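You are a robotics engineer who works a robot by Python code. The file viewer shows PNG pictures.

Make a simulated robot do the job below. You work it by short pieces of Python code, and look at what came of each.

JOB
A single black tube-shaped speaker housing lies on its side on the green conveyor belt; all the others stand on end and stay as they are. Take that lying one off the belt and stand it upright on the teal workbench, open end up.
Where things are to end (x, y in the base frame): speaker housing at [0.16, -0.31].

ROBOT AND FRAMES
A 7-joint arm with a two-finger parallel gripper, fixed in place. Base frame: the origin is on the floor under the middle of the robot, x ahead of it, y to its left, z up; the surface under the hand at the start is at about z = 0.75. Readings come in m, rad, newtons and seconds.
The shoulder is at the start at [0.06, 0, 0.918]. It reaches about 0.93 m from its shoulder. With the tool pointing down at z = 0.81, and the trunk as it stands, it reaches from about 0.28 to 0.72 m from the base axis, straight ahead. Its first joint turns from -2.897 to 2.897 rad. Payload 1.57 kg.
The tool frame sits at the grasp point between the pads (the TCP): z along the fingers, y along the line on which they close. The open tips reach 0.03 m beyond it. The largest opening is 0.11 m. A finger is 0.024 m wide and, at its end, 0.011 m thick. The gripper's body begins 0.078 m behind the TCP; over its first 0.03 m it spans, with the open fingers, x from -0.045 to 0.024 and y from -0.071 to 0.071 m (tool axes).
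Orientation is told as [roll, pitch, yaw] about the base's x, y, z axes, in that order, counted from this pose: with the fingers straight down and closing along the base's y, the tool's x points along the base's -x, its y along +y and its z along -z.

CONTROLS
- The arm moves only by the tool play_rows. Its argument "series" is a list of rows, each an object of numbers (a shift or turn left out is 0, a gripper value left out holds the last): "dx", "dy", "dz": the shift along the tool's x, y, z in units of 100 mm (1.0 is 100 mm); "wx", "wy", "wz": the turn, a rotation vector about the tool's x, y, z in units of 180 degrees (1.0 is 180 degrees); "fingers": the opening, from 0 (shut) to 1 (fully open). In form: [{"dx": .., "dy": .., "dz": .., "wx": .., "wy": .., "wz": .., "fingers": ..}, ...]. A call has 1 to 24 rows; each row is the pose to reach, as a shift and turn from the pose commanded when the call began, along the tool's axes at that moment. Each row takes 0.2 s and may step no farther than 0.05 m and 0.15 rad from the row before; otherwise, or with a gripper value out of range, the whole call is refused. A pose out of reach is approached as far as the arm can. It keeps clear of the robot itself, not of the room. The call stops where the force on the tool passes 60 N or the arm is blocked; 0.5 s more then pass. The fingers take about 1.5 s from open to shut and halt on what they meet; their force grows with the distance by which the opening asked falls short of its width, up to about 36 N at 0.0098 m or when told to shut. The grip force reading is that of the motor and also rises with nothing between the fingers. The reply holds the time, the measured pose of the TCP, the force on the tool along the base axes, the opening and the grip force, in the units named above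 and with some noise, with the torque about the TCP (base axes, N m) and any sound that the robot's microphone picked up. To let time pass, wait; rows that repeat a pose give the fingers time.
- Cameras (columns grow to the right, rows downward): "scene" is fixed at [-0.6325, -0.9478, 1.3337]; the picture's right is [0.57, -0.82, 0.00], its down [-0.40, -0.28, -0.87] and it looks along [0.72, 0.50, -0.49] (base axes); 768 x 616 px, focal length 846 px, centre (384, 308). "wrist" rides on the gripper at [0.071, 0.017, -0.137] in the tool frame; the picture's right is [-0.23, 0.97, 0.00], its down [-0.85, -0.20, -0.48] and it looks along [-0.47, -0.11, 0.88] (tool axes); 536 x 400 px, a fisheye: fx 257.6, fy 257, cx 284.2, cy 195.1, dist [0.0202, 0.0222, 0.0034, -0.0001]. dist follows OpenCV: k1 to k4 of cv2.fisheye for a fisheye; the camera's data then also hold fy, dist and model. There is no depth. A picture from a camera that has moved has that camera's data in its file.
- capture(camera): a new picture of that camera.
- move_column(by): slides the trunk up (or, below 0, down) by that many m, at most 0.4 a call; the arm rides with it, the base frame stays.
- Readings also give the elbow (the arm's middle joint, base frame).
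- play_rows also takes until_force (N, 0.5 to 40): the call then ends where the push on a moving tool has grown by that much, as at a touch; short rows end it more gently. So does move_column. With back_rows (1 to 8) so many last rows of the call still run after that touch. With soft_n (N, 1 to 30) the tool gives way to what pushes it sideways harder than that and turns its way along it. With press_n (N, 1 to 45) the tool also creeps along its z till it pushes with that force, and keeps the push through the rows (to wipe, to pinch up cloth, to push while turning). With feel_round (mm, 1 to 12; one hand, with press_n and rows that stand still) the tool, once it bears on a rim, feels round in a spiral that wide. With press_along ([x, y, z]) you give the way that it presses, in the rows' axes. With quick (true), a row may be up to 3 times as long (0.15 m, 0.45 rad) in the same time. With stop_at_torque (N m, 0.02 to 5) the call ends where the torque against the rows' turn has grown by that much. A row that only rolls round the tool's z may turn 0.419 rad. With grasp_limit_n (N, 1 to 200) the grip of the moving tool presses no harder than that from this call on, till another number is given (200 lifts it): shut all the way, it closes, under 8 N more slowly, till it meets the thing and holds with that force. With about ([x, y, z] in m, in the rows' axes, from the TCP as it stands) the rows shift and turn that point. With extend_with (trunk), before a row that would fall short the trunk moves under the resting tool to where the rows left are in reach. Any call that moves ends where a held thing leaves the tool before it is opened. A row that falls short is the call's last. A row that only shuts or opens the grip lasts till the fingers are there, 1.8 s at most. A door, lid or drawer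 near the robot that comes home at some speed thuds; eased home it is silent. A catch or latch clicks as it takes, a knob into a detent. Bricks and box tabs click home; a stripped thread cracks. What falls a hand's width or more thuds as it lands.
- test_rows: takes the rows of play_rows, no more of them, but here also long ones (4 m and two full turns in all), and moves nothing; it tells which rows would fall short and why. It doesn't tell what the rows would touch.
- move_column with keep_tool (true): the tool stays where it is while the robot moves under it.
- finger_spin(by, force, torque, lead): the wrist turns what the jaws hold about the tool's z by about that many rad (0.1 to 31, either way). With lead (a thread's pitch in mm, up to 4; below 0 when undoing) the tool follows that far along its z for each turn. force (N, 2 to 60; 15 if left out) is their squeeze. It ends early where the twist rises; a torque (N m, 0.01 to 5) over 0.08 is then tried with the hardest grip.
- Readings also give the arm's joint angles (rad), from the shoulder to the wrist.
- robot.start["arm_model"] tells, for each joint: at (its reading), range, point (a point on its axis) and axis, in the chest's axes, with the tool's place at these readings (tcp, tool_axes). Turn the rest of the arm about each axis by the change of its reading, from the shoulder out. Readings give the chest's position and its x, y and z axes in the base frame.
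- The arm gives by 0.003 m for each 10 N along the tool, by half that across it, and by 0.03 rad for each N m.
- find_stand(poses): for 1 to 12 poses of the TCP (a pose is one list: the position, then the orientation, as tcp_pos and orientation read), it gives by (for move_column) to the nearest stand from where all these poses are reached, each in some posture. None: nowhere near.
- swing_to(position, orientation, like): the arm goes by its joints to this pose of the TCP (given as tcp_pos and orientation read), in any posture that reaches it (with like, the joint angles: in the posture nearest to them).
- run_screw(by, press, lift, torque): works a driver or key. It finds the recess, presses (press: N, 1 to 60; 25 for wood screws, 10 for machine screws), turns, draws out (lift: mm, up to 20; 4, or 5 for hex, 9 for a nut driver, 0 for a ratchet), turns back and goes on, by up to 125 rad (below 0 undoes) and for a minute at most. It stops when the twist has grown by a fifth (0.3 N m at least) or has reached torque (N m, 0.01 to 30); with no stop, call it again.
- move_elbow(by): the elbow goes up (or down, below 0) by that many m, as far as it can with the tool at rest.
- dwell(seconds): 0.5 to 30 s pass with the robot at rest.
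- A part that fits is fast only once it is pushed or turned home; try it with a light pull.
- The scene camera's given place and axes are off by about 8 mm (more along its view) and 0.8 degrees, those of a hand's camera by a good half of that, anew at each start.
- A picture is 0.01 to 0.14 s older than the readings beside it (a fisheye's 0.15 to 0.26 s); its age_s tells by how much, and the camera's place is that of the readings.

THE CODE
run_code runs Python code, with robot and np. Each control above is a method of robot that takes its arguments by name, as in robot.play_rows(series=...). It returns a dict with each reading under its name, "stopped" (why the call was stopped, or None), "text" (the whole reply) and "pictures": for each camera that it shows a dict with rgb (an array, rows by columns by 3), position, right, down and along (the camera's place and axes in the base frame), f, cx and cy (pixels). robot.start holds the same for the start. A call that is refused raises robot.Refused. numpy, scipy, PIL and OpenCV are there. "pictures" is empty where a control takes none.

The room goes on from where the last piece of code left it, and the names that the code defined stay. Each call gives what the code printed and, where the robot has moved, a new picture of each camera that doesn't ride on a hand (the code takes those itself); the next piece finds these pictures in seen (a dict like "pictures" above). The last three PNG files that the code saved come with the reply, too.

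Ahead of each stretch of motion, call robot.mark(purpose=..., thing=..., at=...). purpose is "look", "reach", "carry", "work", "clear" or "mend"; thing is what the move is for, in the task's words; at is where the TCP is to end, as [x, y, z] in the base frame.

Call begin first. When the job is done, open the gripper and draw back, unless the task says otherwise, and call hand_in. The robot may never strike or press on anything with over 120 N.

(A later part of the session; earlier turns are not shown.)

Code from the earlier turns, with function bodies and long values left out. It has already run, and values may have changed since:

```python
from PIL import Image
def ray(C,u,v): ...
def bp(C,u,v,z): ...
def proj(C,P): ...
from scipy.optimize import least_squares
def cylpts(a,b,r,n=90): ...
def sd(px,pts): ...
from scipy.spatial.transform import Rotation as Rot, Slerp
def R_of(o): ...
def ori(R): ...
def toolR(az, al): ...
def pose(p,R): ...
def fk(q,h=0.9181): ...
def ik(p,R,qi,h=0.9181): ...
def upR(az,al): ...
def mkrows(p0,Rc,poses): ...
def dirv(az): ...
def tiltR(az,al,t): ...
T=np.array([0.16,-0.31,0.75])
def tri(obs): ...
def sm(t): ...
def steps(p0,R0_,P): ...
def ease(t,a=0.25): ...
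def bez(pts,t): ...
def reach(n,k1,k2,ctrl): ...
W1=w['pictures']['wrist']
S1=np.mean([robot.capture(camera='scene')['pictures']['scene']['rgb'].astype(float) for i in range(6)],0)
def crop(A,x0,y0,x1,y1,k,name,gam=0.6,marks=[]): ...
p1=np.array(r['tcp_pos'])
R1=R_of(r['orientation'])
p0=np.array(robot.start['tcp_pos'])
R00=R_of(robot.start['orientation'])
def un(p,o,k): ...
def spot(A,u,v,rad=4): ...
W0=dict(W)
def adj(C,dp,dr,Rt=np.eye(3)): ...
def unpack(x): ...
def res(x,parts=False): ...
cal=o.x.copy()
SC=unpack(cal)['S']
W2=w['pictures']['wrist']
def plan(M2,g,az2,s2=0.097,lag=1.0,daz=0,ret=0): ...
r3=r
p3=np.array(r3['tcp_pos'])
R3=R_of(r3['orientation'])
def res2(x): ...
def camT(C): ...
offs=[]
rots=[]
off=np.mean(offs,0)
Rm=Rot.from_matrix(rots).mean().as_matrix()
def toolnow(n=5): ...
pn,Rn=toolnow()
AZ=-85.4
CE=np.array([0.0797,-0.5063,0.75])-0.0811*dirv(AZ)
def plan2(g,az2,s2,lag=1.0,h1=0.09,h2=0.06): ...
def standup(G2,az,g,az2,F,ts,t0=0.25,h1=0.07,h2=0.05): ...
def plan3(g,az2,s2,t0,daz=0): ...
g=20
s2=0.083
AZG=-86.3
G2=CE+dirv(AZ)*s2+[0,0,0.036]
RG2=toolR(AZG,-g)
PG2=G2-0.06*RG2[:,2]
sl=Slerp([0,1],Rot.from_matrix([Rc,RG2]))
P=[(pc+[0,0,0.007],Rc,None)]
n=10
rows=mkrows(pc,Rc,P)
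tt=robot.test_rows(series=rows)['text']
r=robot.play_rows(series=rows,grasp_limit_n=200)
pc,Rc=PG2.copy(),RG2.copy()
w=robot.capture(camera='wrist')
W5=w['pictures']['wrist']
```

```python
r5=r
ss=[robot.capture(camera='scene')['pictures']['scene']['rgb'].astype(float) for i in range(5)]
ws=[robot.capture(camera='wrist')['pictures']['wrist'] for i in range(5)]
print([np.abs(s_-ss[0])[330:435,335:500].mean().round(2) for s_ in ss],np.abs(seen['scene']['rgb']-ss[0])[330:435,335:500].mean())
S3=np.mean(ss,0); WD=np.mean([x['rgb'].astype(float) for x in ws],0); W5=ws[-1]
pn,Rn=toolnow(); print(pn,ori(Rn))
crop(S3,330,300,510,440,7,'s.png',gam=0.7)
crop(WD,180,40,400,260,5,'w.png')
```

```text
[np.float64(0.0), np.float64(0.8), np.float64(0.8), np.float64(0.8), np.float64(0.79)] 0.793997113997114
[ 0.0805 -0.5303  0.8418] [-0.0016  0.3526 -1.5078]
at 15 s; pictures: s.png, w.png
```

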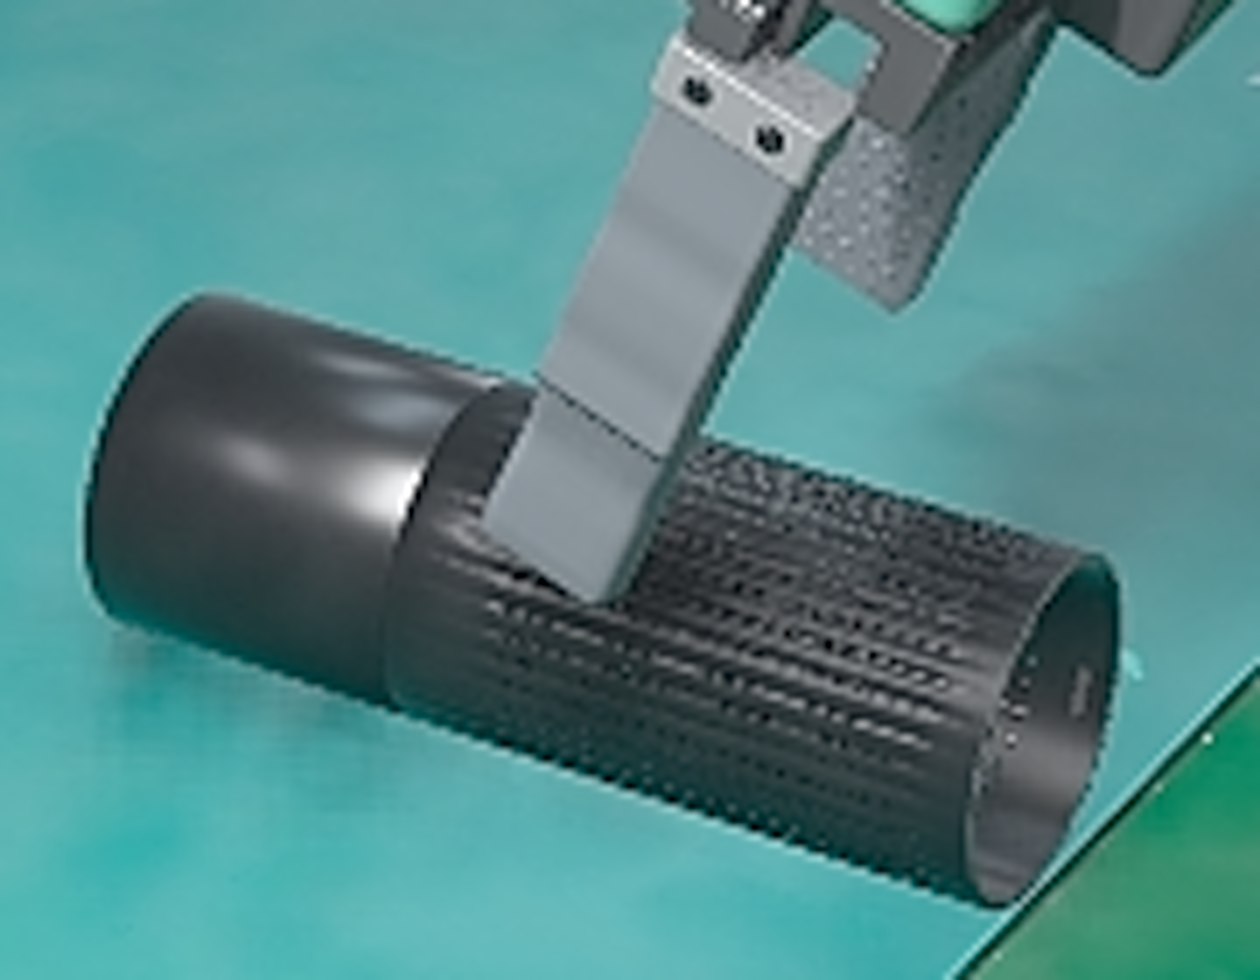

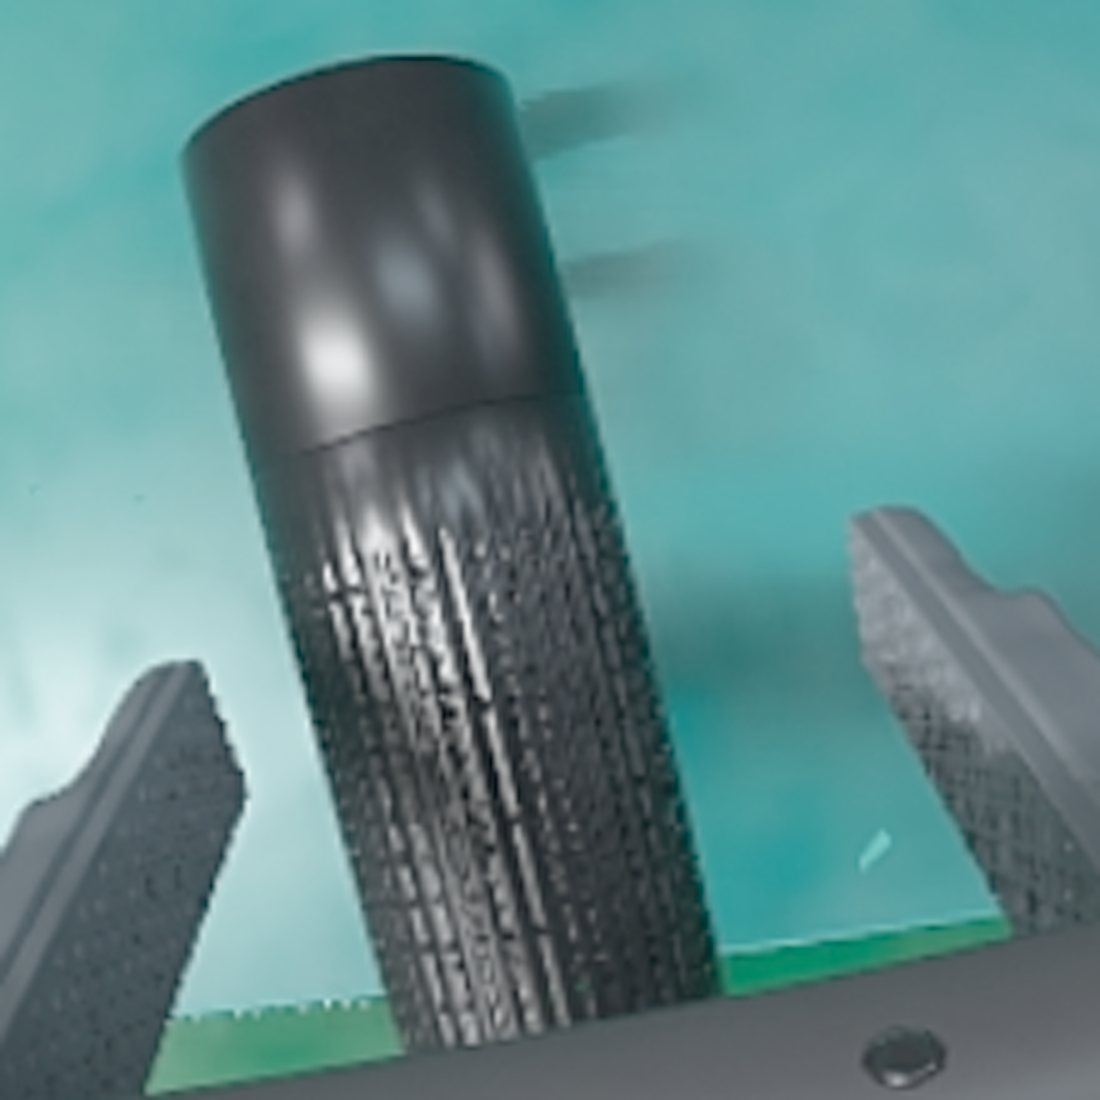

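```python
WC5=adj(W5,cal[6:9],cal[9:12],Rn)
sS=np.array([un(p,[330,300],7) for p in [(210,292),(150,335),(105,415),(83,510),(90,580),(117,620),(260,668),(390,708),(660,800),(860,868),(995,910),(1045,872),(1090,770),(1121,650),(1118,585),(1095,553),(900,497),(750,452),(330,323)]])
sW=np.array([un(p,[180,40],5) for p in [(181,160),(200,127),(260,90),(340,62),(420,54),(480,62),(510,88),(545,230),(587,395),(650,660),(700,880),(722,985),(400,1040),(350,840),(290,610),(250,460),(210,290)]])
def res3(x):
    cx,cy,th,L,rad,zt=x; d=np.array([np.cos(th),np.sin(th),0]); ce=np.array([cx,cy,zt+rad]); cp=cylpts(ce-d*L/2,ce+d*L/2,rad)
    return np.r_[sd(proj(SC,cp),sS),sd(proj(WC5,cp),sW)*0.6]
o3=least_squares(res3,[0.07,-0.5,-1.5,0.1635,0.0294,0.75],loss='soft_l1',x_scale=0.01)
print(o3.x,np.degrees(o3.x[2]),o3.fun.round(1))
AZ=np.degrees(o3.x[2]); CE=np.r_[o3.x[:2],0.75]-o3.x[3]/2*dirv(AZ); print(CE)
pc=np.array([0.0811,-0.5306,0.8421])
def plan4(g,az2,s2,t0,az):
    G2=CE+dirv(AZ)*s2+[0,0,0.0355]
    RF=tiltR(az2,-g,90); F=T+[0,0,s2]+(-dirv(az2))*0.0055
    P=[(G2-0.035*toolR(az,-g)[:,2],toolR(az,-g)),(G2,toolR(az,-g))]
    P+=standup(G2,az,g,az2,F+[0,0,0.01],np.linspace(0,1,17)[1:],t0)
    P+=[(F,RF)]
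    P+=[(F+dirv(az2+180)*d+[0,0,0.15*d],RF) for d in (0.05,0.08,0.11,0.13)]
    return P
for az in (-85.5,-86.3,-87.3,-88.5):
    for az2,t0 in ((-122,0.2),(-122,0.3),(-126,0.25)):
        print(az,az2,t0,robot.test_rows(series=mkrows(pc,Rc,plan4(20,az2,0.083,t0,az)))['text'][:150])
```

```text
[ 0.0657 -0.5065 -1.4844  0.1642  0.0296  0.7496] -85.04715516614861 [ 0.1  0.2  0.4  0.4  0.1  0.1  0.1 -0.3  0.   0.3 -0.   0.1 -0.4  0.2  0.   0.3 -0.1 -0.1  0.3 -0.4 -0.3 -0.3 -0.1 -0.3 -0.2 -0.2 -0.1  0.2  0.2
 -0.1 -0.4 -0.2 -0.3 -0.   0.3 -0.1]
[ 0.0587 -0.4247  0.75  ]
-85.5 -122 0.2 would fall short: row 6, 7, 8, 9, 10, 11, 12, 13, 14, 15, 16, 17, 18, 19, 20, 21, 22, 23 (row 6: joint 4, 5 at its end (1 is at the shoulder); short b
-85.5 -122 0.3 would fall short: row 6, 7, 8, 9, 10, 11, 12, 13, 14, 15, 16, 17, 18, 19, 20, 21, 22, 23 (row 6: joint 4, 5 at its end (1 is at the shoulder); short b
-85.5 -126 0.25 would fall short: row 6, 7, 8, 9, 10, 11, 12, 13, 14, 15, 16, 17, 18, 19, 20, 21, 22, 23 (row 6: joint 4, 5 at its end (1 is at the shoulder); short b
-86.3 -122 0.2 would fall short: row 6, 7, 8, 9, 10, 11, 12, 13, 14, 15, 16, 17, 18, 19, 20, 21, 22, 23 (row 6: joint 3, 4 at its end (1 is at the shoulder); short b
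-86.3 -122 0.3 would fall short: row 6, 7, 8, 9, 10, 11, 12, 13, 14, 15, 16, 17, 18, 19, 20, 21, 22, 23 (row 6: joint 3, 4 at its end (1 is at the shoulder); short b
-86.3 -126 0.25 would fall short: row 6, 7, 8, 9, 10, 11, 12, 13, 14, 15, 16, 17, 18, 19, 20, 21, 22, 23 (row 6: joint 3, 4 at its end (1 is at the shoulder); short b
-87.3 -122 0.2 would fall short: row 6, 7, 8, 9, 10, 11, 12, 13, 14, 15, 16, 17, 18, 19, 20, 21, 22, 23 (row 6: joint 3, 4 at its end (1 is at the shoulder); short b
-87.3 -122 0.3 would fall short: row 6, 7, 8, 9, 10, 11, 12, 13, 14, 15, 16, 17, 18, 19, 20, 21, 22, 23 (row 6: joint 3, 4 at its end (1 is at the shoulder); short b
-87.3 -126 0.25 would fall short: row 6, 7, 8, 9, 10, 11, 12, 13, 14, 15, 16, 17, 18, 19, 20, 21, 22, 23 (row 6: joint 3, 4 at its end (1 is at the shoulder); short b
-88.5 -122 0.2 would fall short: row 6, 7, 8, 9, 10, 11, 12, 13, 14, 15, 16, 17, 18, 19, 20, 21, 22, 23 (row 6: joint 3, 4 at its end (1 is at the shoulder); short b
-88.5 -122 0.3 would fall short: row 6, 7, 8, 9, 10, 11, 12, 13, 14, 15, 16, 17, 18, 19, 20, 21, 22, 23 (row 6: joint 3, 4 at its end (1 is at the shoulder); short b
-88.5 -126 0.25 would fall short: row 6, 7, 8, 9, 10, 11, 12, 13, 14, 15, 16, 17, 18, 19, 20, 21, 22, 23 (row 6: joint 3, 4 at its end (1 is at the shoulder); short b
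at 15 s; pictures: scene
```

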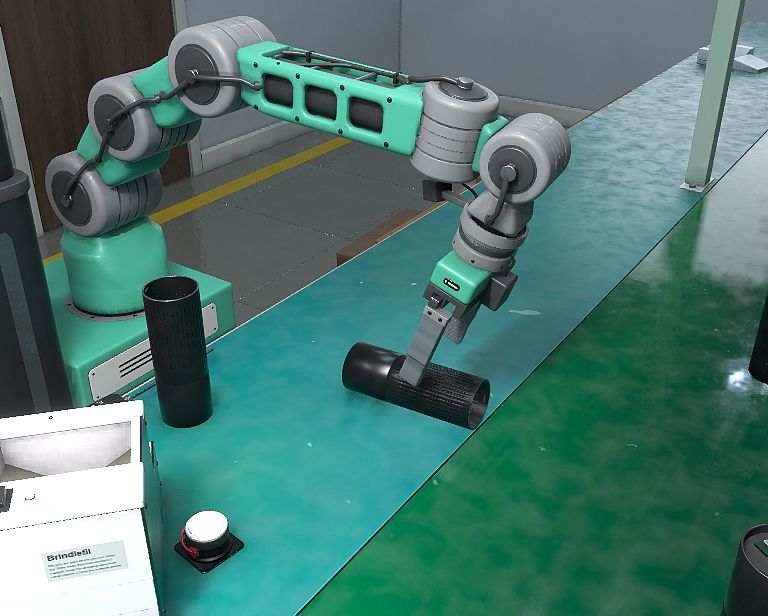

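```python
def graspR(G2,g,dplane=0):
    a0=np.degrees(np.arctan2(G2[1],G2[0]-0.06))+dplane
    z=toolR(a0,-g)[:,2]; y=np.cross(dirv(AZ),z); y/=np.linalg.norm(y)
    if y@toolR(a0,-g)[:,1]<0: y=-y
    R=np.c_[np.cross(y,z),y,z]
    return a0,R,Rot.from_matrix(toolR(a0,-g).T@R).as_rotvec()[2]
def standup2(G2,g,az2,F,ts,t0=0.25,h1=0.07,h2=0.05,dplane=0):
    a0,Rg,roll=graspR(G2,g,dplane)
    d_t=Rg.T@dirv(AZ)   # the tube's axis in the tool
    ge=np.degrees(np.arcsin(-d_t[2]))
    P=standup(G2,a0,g,az2,F,ts,t0,h1,h2); out=[]
    for t,(p,R) in zip(ts,P):
        u=float(sm((t-t0)/(1-t0)))
        out.append((p,R@Rot.from_rotvec([0,0,roll*(1-u)]).as_matrix()@Rot.from_rotvec([0,0,0]).as_matrix()))
    return out,d_t,ge
def plan5(g,az2,s2,t0,dplane=0,h1=0.07):
    G2=CE+dirv(AZ)*s2+[0,0,0.0355]; a0,Rg,roll=graspR(G2,g,dplane)
    RF=tiltR(az2,-g,90); F=T+[0,0,s2]+(-dirv(az2))*0.0055
    P=[(G2-0.035*Rg[:,2],Rg),(G2,Rg)]
    P+=standup2(G2,g,az2,F+[0,0,0.01],np.linspace(0,1,17)[1:],t0,h1=h1,dplane=dplane)[0]
    P+=[(F,RF)]
    P+=[(F+dirv(az2+180)*d+[0,0,0.15*d],RF) for d in (0.05,0.08,0.11,0.13)]
    return P
import re
def short(t): return re.sub(r'row (\d+), [\d, ]*\(',r'row \1.. (',t)[:130]
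for g in (14,17,20,25,30):
  for dp in (-1,-0.4,0,0.4,1):
    print(g,dp,short(robot.test_rows(series=mkrows(pc,Rc,plan5(g,-122,0.083,0.25,dp)))['text']))
```

```text
14 -1 would fall short: row 22.. (row 22: joint 4, 5 at its end (1 is at the shoulder); short by 0.011 m and 0.0 rad; the last pose is i
14 -0.4 would fall short: row 11.. (row 11: the arm would meet the robot's body; short by 0.02 m and 0.105 rad; the last pose is in reach 
14 0 would fall short: row 11.. (row 11: the arm would meet the robot's body; short by 0.02 m and 0.105 rad; the last pose is in reach 
14 0.4 would fall short: row 5.. (row 5: joint 3, 4 at its end (1 is at the shoulder); short by 0.011 m and 0.087 rad; the last pose is i
14 1 would fall short: row 5.. (row 5: joint 4, 5 at its end (1 is at the shoulder); short by 0.012 m and 0.087 rad; the last pose is i
17 -1 would fall short: row 23 (row 23: joint 4, 5 at its end (1 is at the shoulder); short by 0.017 m and 0.0 rad; the last pose is in 
17 -0.4 would fall short: row 23 (row 23: joint 4, 5 at its end (1 is at the shoulder); short by 0.017 m and 0.0 rad; the last pose is in 
17 0 would fall short: row 23 (row 23: joint 4, 5 at its end (1 is at the shoulder); short by 0.017 m and 0.0 rad; the last pose is in 
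17 0.4 would fall short: row 23 (row 23: joint 4, 5 at its end (1 is at the shoulder); short by 0.017 m and 0.0 rad; the last pose is in 
17 1 would fall short: row 6.. (row 6: joint 3, 4 at its end (1 is at the shoulder); short by 0.015 m and 0.122 rad; the last pose is i
20 -1 every row is in reach
20 -0.4 every row is in reach
20 0 every row is in reach
20 0.4 every row is in reach
20 1 would fall short: row 6.. (row 6: joint 3, 4 at its end (1 is at the shoulder); short by 0.007 m and 0.052 rad; another posture of
25 -1 would fall short: row 7.. (row 7: joint 3, 4 at its end (1 is at the shoulder); short by 0.006 m and 0.052 rad; another posture of
25 -0.4 every row is in reach
25 0 every row is in reach
25 0.4 every row is in reach
25 1 would fall short: row 7.. (row 7: joint 3, 4 at its end (1 is at the shoulder); short by 0.006 m and 0.052 rad; another posture of
30 -1 would fall short: row 8.. (row 8: joint 3, 4 at its end (1 is at the shoulder); short by 0.006 m and 0.052 rad; another posture of
30 -0.4 every row is in reach
30 0 every row is in reach
30 0.4 every row is in reach
30 1 would fall short: row 8.. (row 8: joint 3, 4 at its end (1 is at the shoulder); short by 0.006 m and 0.052 rad; another posture of
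at 15 s; pictures: scene
```

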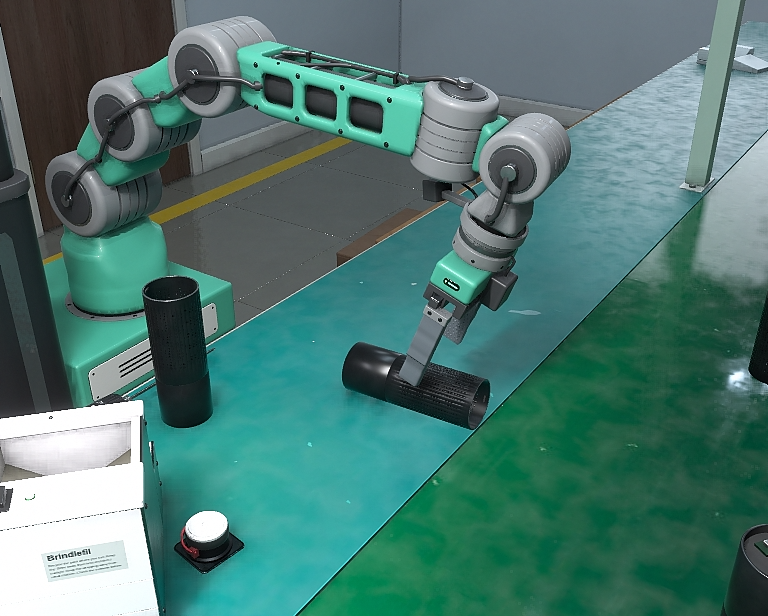

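```python
g=21; s2=0.083; DP=-0.2
G2=CE+dirv(AZ)*s2+[0,0,0.036]; a0,Rg,roll=graspR(G2,g,DP); print(G2,a0,np.degrees(roll))
tp=np.array([[sx*0.012,sy*0.057,0.03] for sx in (-1,1) for sy in (-1,1)])@Rg.T+G2; print(tp[:,2].min())
sl=Slerp([0,1],Rot.from_matrix([Rc,Rg])); P=[]; n=6
for i in range(1,n+1):
    t=float(ease(i/n,0.4))
    P.append((bez([pc,G2-0.05*Rg[:,2],G2-0.03*Rg[:,2],G2],t),sl(min(1,1.5*t)).as_matrix(),0.85 if i<5 else 0.78))
P.append((G2,Rg,0.0))
print(steps(pc,Rc,P)); rows=mkrows(pc,Rc,P); tt=robot.test_rows(series=rows)['text']; print(tt)
assert 'every' in tt
robot.mark(purpose='reach',thing='speaker housing',at=[float(v) for v in G2])
r=robot.play_rows(series=rows); print(r['text']); print(G2,ori(Rg))
pc,Rc=G2.copy(),Rg.copy(); r6=r
w=robot.capture(camera='wrist'); W6=w['pictures']['wrist']
Image.fromarray(W6['rgb']).resize((1072,800),Image.LANCZOS).save('w.png')
```

```text
[ 0.0658 -0.5074  0.786 ] -89.54298244243812 -4.8142291125640355
0.7519930033250996
(np.float64(0.018436607533301008), 0.016402550540353007)
every row is in reach
time: 18.6
tcp_pos: [0.0651, -0.5053, 0.7864]
orientation: [0.031, 0.365, -1.474]
contact_force: [-0.5, -0.2, -0.5]
moment: [0.07, 0.0, 0.07]
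grip_width: 0.0588
gripper_force: 35.7
joint angles: [1.562, 0.623, 0.258, 1.063, -0.009, 1.566, -0.072]
elbow: [0.0601, -0.2402, 1.1131]
joints allow a turn about the tool's z of: [4.014, -3.84]
trunk travel left (down, up): [-0.322, 0.268]
chest position: [0.0004, -0.0001, 0.9161]
chest axes: [[1.0, 0.0, 0.0001], [0.0, 1.0, 0.0001], [-0.0001, -0.0001, 1.0]]
[ 0.0658 -0.5074  0.786 ] [ 0.0322  0.3652 -1.4728]
at 19 s; pictures: scene, w.png
```

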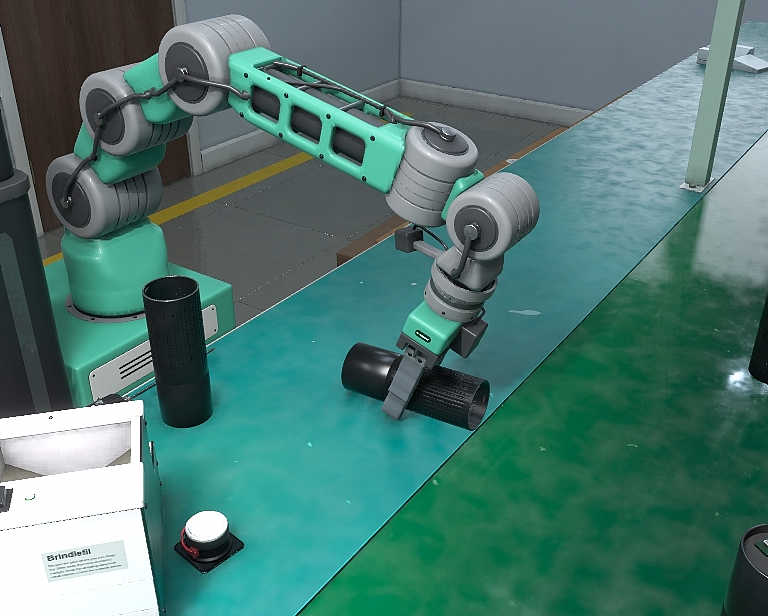

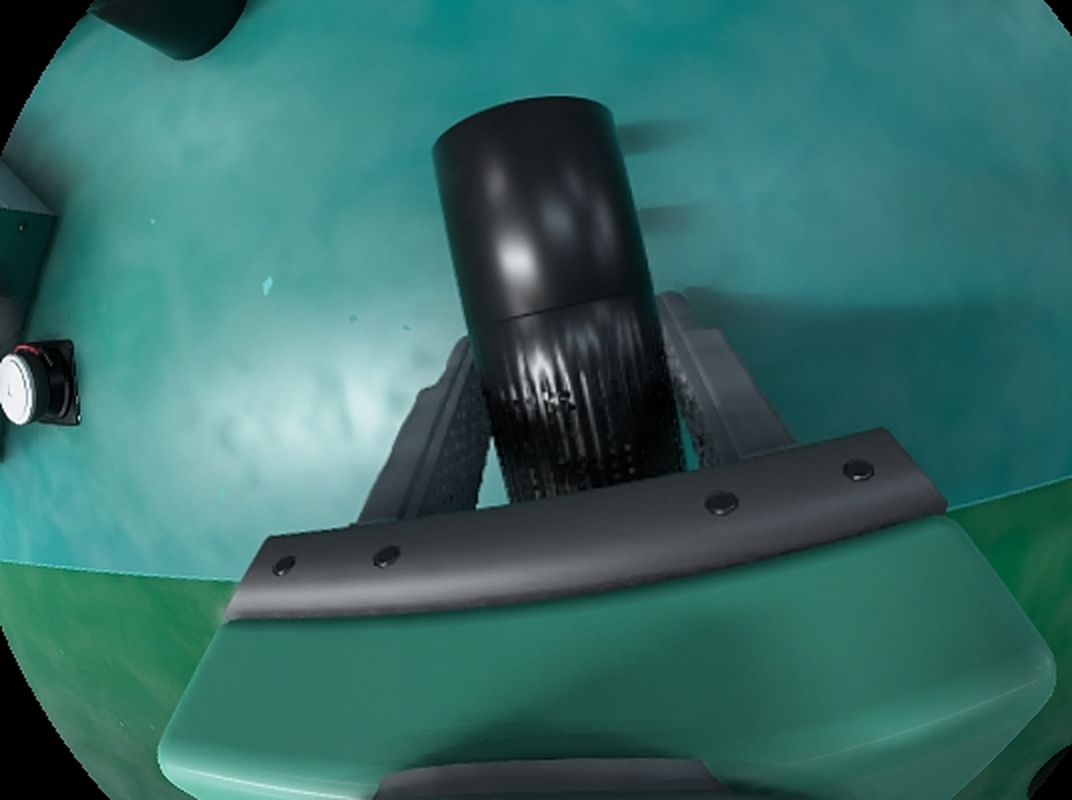

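```python
pc=np.array([0.0653,-0.5055,0.7863]); G2=pc.copy(); s2=float((pc-CE)@dirv(AZ)); AZ2=-122
d_t=Rg.T@dirv(AZ); ge=np.degrees(np.arcsin(-d_t[2])); print(s2,d_t,ge)
a0,_,roll=graspR(G2,g,DP)
F=T+[0,0,s2]-dirv(AZ2)*0.0065; Fh=F+[0,0,0.009]
def path(ts,t0=0.25):
    out=[]
    for t,(p,R) in zip(ts,standup(G2,a0,g,AZ2,Fh,ts,t0)):
        u=float(sm((t-t0)/(1-t0)))
        out.append((p,R@Rot.from_rotvec([0,0,roll*(1-u)]).as_matrix()@Rot.from_rotvec([0,np.radians(ge-g)*0*u,0]).as_matrix()))
    return out
TA=0.2
tsA=[TA*float(ease(i/4,0.4)) for i in range(1,5)]; tsB=[TA+(1-TA)*float(ease(i/16,0.25)) for i in range(1,17)]
PA,PB=path(tsA),path(tsB)
print(steps(pc,Rc,PA+PB), PB[-1][1]@d_t)
for p,R in PA+PB:
    d=R@d_t; ax=p+R@(Rg.T@np.array([0,0,-0.0065])); print(round(ax[2]-s2*d[2]-0.0296*np.sqrt(max(0,1-d[2]**2))-0.75,3),end=' ')
tt=robot.test_rows(series=mkrows(pc,Rc,PA+PB+[(F,PB[-1][1])]))['text']; print(tt)
assert 'every' in tt
W6a=robot.capture(camera='wrist')['pictures']['wrist']
robot.mark(purpose='carry',thing='speaker housing',at=[float(v) for v in F])
r=robot.play_rows(series=mkrows(pc,Rc,PA)); print(r['text']); pc,Rc=PA[-1]; print(pc,ori(Rc))
W7=robot.capture(camera='wrist')['pictures']['wrist']
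Image.fromarray(np.hstack([W6a['rgb'][20:280,170:410],W7['rgb'][20:280,170:410]])).resize((1440,780),Image.LANCZOS).save('w.png')
```

```text
0.08107665630292796 [-0.934   0.     -0.3573] 20.932341421404267
(np.float64(0.023778597510025697), 0.13458941906083993) [-0.0006 -0.001   1.    ]
0.002 0.008 0.013 0.014 0.015 0.016 0.018 0.021 0.023 0.025 0.026 0.026 0.026 0.024 0.022 0.019 0.015 0.012 0.01 0.009 every row is in reach
time: 19.8
tcp_pos: [0.0668, -0.4844, 0.8223]
orientation: [0.006, 0.057, -1.479]
contact_force: [0.5, 0.6, -1.5]
moment: [-0.03, 0.01, 0.07]
grip_width: 0.0588
gripper_force: 35.8
joint angles: [1.56, 0.197, 0.361, 1.428, -0.002, 1.21, -0.079]
elbow: [0.0626, -0.1456, 1.1805]
joints allow a turn about the tool's z of: [2.967, -2.793]
trunk travel left (down, up): [-0.322, 0.268]
chest position: [0.0005, -0.0002, 0.9161]
chest axes: [[1.0, 0.0, 0.0], [0.0, 1.0, 0.0003], [0.0, -0.0003, 1.0]]
[ 0.0651 -0.4835  0.8236] [ 0.0045  0.0522 -1.4786]
at 20 s; pictures: scene, w.png
```

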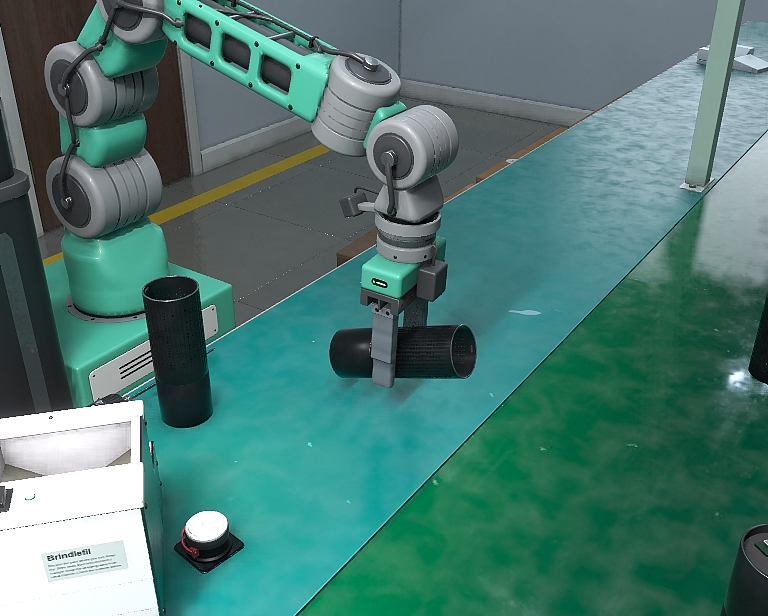

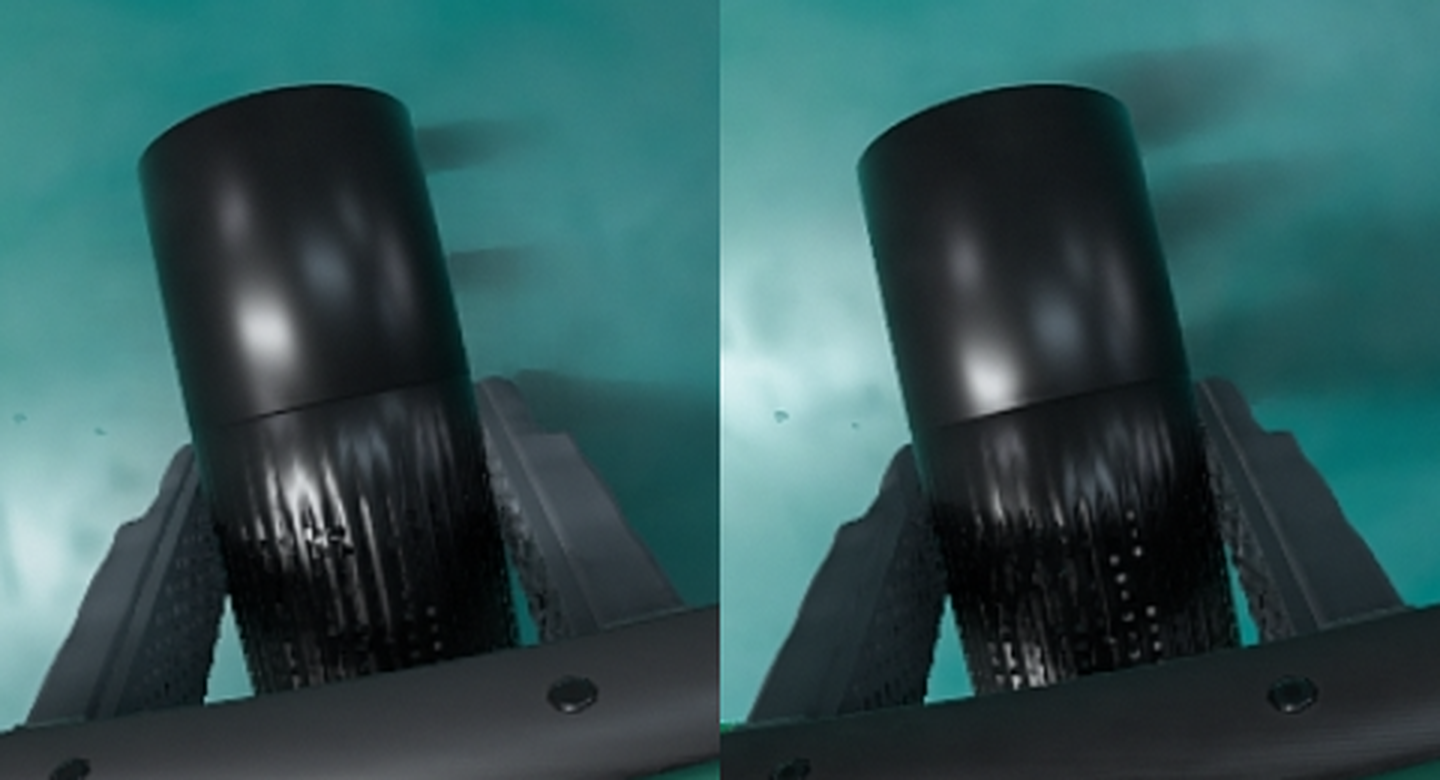

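```python
rows=mkrows(pc,Rc,PB); tt=robot.test_rows(series=rows)['text']; print(tt)
assert 'every' in tt
robot.mark(purpose='carry',thing='speaker housing',at=[float(v) for v in F])
r=robot.play_rows(series=rows); print(r['text']); pc,Rc=PB[-1]; print(pc,ori(Rc)); r8=r
W8=robot.capture(camera='wrist')['pictures']['wrist']
Image.fromarray(np.hstack([W6a['rgb'][20:280,170:410],W8['rgb'][20:280,170:410]])).resize((1440,780),Image.LANCZOS).save('w.png')
S4=np.mean([robot.capture(camera='scene')['pictures']['scene']['rgb'].astype(float) for i in range(4)],0)
crop(S4,260,170,400,350,6,'s.png',gam=0.7,marks=[(proj(SC,cylpts(T+[0,0,0.009],T+[0,0,0.009+0.164],0.0296,30)),(255,255,0))])
```

```text
every row is in reach
time: 23.3
tcp_pos: [0.164, -0.306, 0.8398]
orientation: [-0.007, -1.204, -2.121]
contact_force: [0.3, 0.0, -1.2]
moment: [0.0, 0.04, -0.01]
grip_width: 0.0588
gripper_force: 35.7
joint angles: [0.161, -0.257, 0.766, 2.169, 1.388, 0.504, 1.227]
elbow: [0.1259, -0.0099, 1.1854]
joints allow a turn about the tool's z of: [1.92, -4.363]
trunk travel left (down, up): [-0.322, 0.268]
chest position: [0.0006, -0.0, 0.9161]
chest axes: [[1.0, 0.0, -0.0002], [0.0, 1.0, 0.0], [0.0002, 0.0, 1.0]]
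[ 0.1634 -0.3045  0.8401] [ 0.     -1.2043 -2.1293]
at 23 s; pictures: scene, w.png, s.png
```

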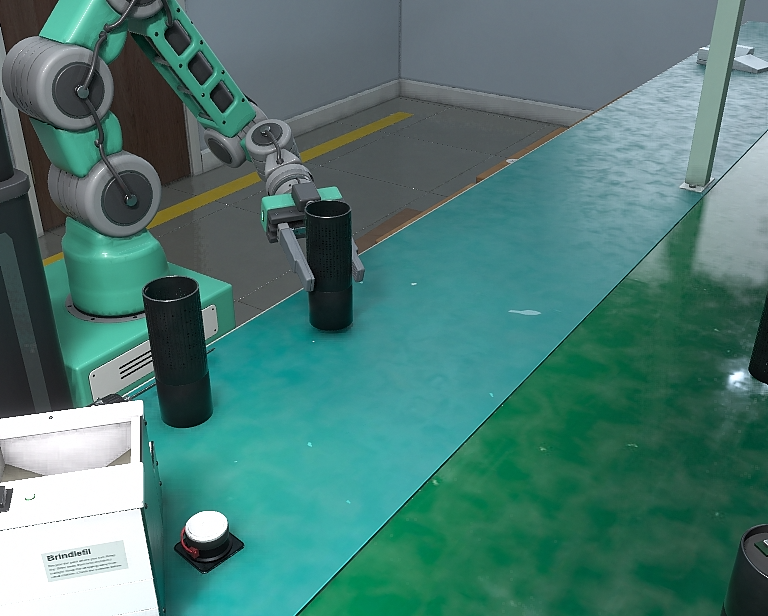

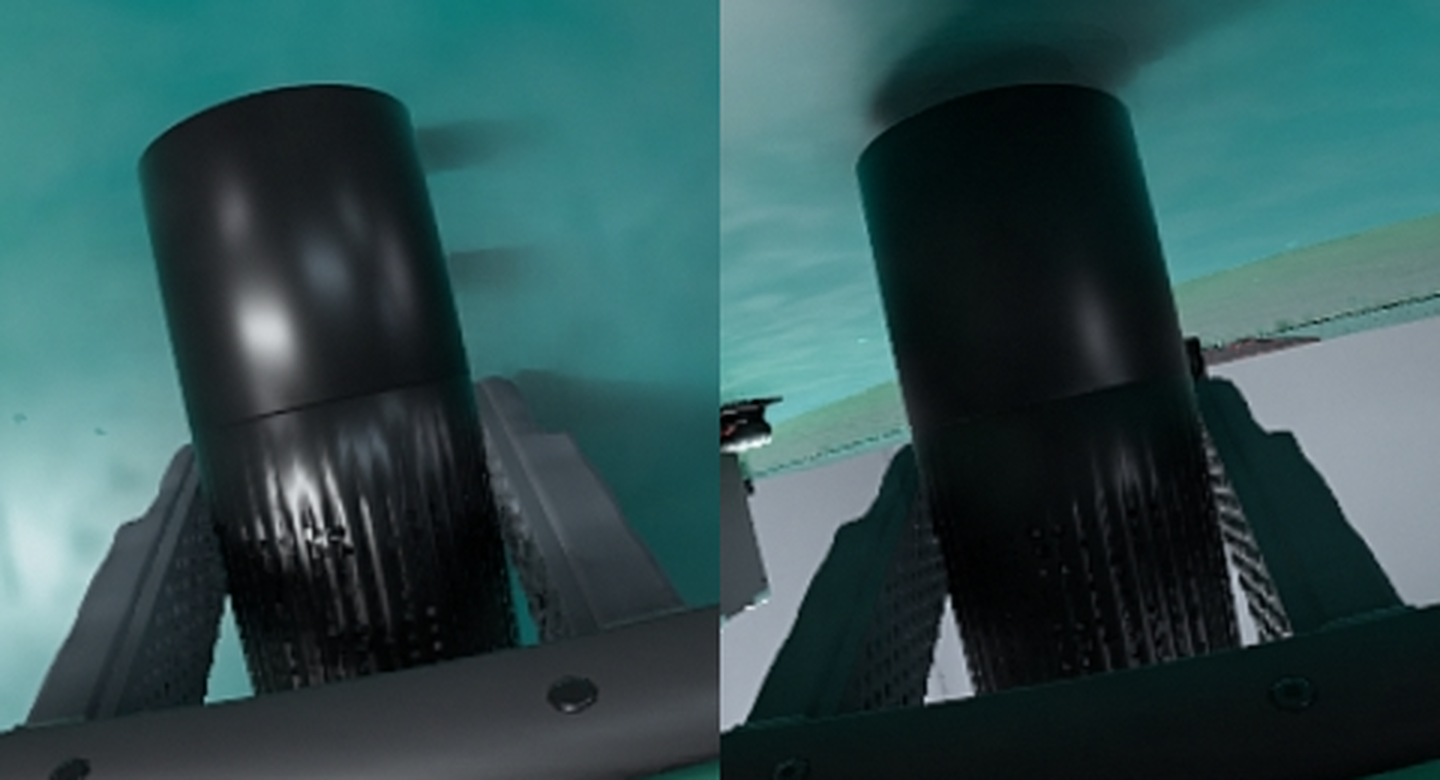

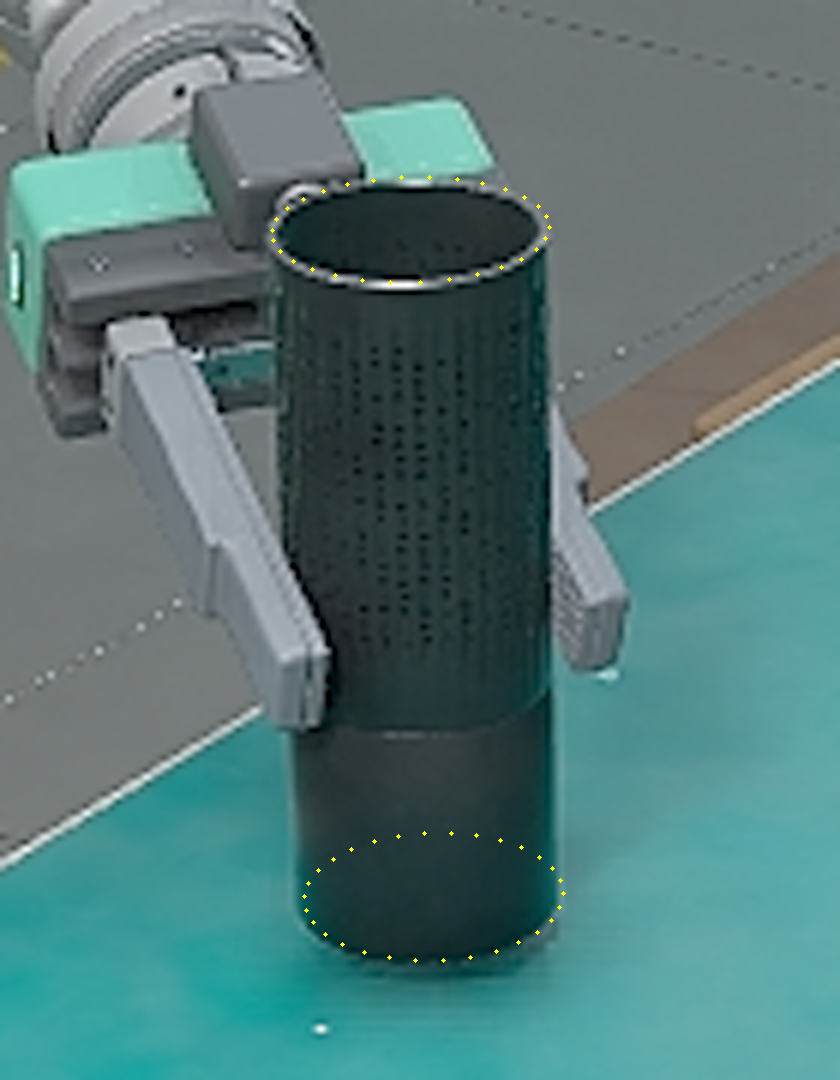

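```python
RF=Rc.copy()
P=[(pc-[0,0,d],RF) for d in (0.003,0.0055,0.0075,0.009,0.0105,0.012,0.0135,0.015)]
robot.mark(purpose='carry',thing='speaker housing',at=[float(v) for v in F])
r=robot.play_rows(series=mkrows(pc,Rc,P),until_force=3.0); print(r['text']); r9=r
W9=robot.capture(camera='wrist')['pictures']['wrist']
Image.fromarray(np.hstack([W8['rgb'][0:260,170:410],W9['rgb'][0:260,170:410]])).resize((1440,780),Image.LANCZOS).save('w.png')
pc=np.array(r['tcp_pos']); Rc=R_of(r['orientation'])
for k in (0.0,0.1,0.2,0.3):
  for az in (58,50,45):
    P=[(pc+dirv(az)*d+[0,0,k*d],Rc) for d in (0.04,0.07,0.10,0.12,0.14,0.16)]
    print(k,az,short(robot.test_rows(series=mkrows(pc,Rc,P))['text']))
```

```text
time: 25.1
tcp_pos: [0.1633, -0.3065, 0.832]
orientation: [-0.004, -1.205, -2.124]
contact_force: [0.7, -0.3, 1.0]
moment: [-0.09, -0.03, -0.04]
grip_width: 0.0588
gripper_force: 35.7
joint angles: [0.162, -0.243, 0.785, 2.162, 1.374, 0.497, 1.257]
elbow: [0.1358, -0.0108, 1.1826]
joints allow a turn about the tool's z of: [1.92, -4.363]
trunk travel left (down, up): [-0.322, 0.268]
chest position: [0.0005, -0.0, 0.9161]
chest axes: [[1.0, 0.0, 0.0], [0.0, 1.0, 0.0], [0.0, 0.0, 1.0]]
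stopped in row 6: the force on the tool changed by as much as was asked; the commanded pose now lies on the row's line, as far along as the tool got
0.0 58 every row is in reach
0.0 50 every row is in reach
0.0 45 would fall short: row 6 (row 6: joint 5 at its end (1 is at the shoulder); short by 0.004 m and 0.0 rad; the last pose is in reach
0.1 58 would fall short: row 6 (row 6: joint 4, 5 at its end (1 is at the shoulder); short by 0.014 m and 0.0 rad; the last pose is in re
0.1 50 would fall short: row 6 (row 6: joint 4, 5 at its end (1 is at the shoulder); short by 0.022 m and 0.0 rad; the last pose is in re
0.1 45 would fall short: row 5.. (row 5: joint 5 at its end (1 is at the shoulder); short by 0.008 m and 0.0 rad; the last pose is in rea
0.2 58 would fall short: row 5.. (row 5: joint 4, 5 at its end (1 is at the shoulder); short by 0.02 m and 0.0 rad; the last pose is in r
0.2 50 would fall short: row 5.. (row 5: joint 4, 5 at its end (1 is at the shoulder); short by 0.023 m and 0.0 rad; the last pose is in 
0.2 45 would fall short: row 4.. (row 4: joint 5 at its end (1 is at the shoulder); short by 0.007 m and 0.0 rad; the last pose is in rea
0.3 58 would fall short: row 4.. (row 4: joint 4, 5 at its end (1 is at the shoulder); short by 0.018 m and 0.0 rad; the last pose is in 
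0.3 50 would fall short: row 4.. (row 4: joint 4, 5 at its end (1 is at the shoulder); short by 0.02 m and 0.0 rad; the last pose is in r
0.3 45 would fall short: row 4.. (row 4: joint 4, 5 at its end (1 is at the shoulder); short by 0.021 m and 0.0 rad; the last pose is in
at 25 s; pictures: scene, w.png
```

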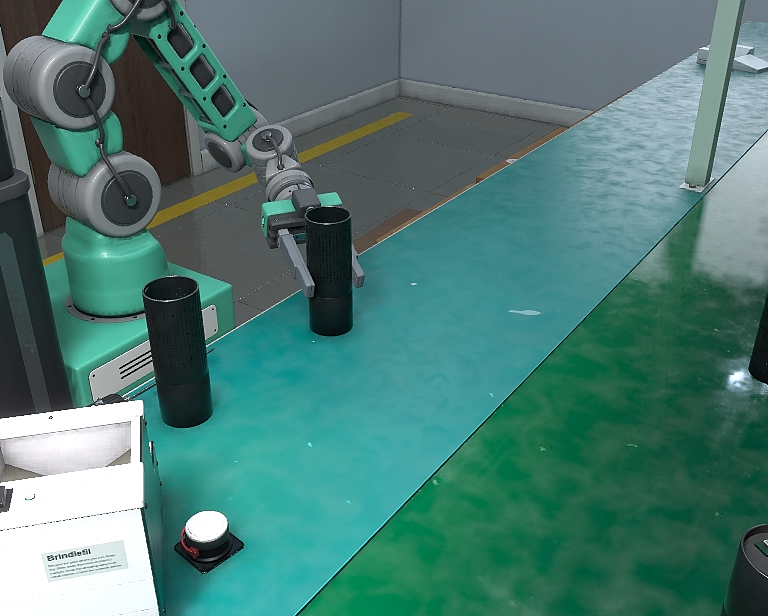

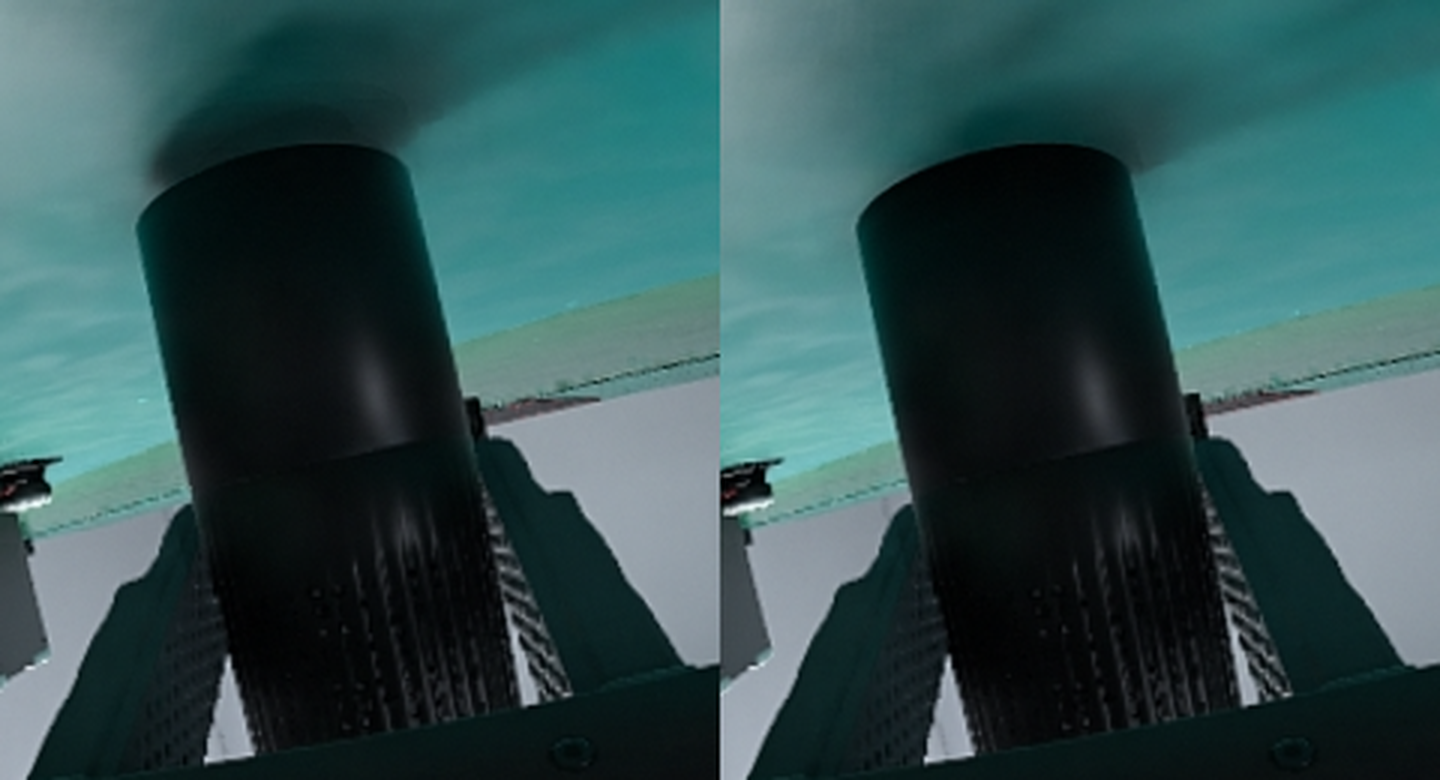

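```python
E=pc+dirv(58)*0.14+[0,0,0.005]
P=[(pc,Rc,0.78)]; n=8
for i in range(1,n+1):
    t=float(ease(i/n,0.35)); P.append((pc+(E-pc)*t,Rc,1.0))
rows=mkrows(pc,Rc,P); rows[0]={'fingers':0.78}
tt=robot.test_rows(series=rows)['text']; print(tt,steps(pc,Rc,P))
assert 'every' in tt
robot.mark(purpose='clear',thing='speaker housing',at=[float(v) for v in E])
r=robot.play_rows(series=rows); print(r['text'])
W10=robot.capture(camera='wrist')['pictures']['wrist']
Image.fromarray(W10['rgb']).resize((1072,800),Image.LANCZOS).save('w.png')
S5=np.mean([robot.capture(camera='scene')['pictures']['scene']['rgb'].astype(float) for i in range(4)],0)
crop(S5,260,170,400,350,6,'s.png',gam=0.7,marks=[(proj(SC,cylpts(T,T+[0,0,0.164],0.0296,30)),(255,255,0))])
Image.fromarray(np.clip(np.abs(S5-S1)*3,0,255).astype(np.uint8)).save('d.png')
```

```text
every row is in reach (np.float64(0.026940241781003644), 0.0)
time: 28.0
tcp_pos: [0.2392, -0.1864, 0.8344]
orientation: [-0.002, -1.205, -2.124]
contact_force: [0.5, 0.2, 0.3]
moment: [0.0, -0.03, -0.04]
grip_width: 0.1096
gripper_force: 0.1
joint angles: [-0.276, 0.14, 0.421, 2.176, 1.48, 0.888, 1.37]
elbow: [0.1914, 0.0362, 1.1826]
joints allow a turn about the tool's z of: [1.571, -4.363]
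trunk travel left (down, up): [-0.322, 0.268]
chest position: [0.0005, -0.0, 0.9161]
chest axes: [[1.0, 0.0, 0.0], [0.0, 1.0, 0.0], [0.0, 0.0, 1.0]]
at 28 s; pictures: scene, w.png, s.png, d.png
```

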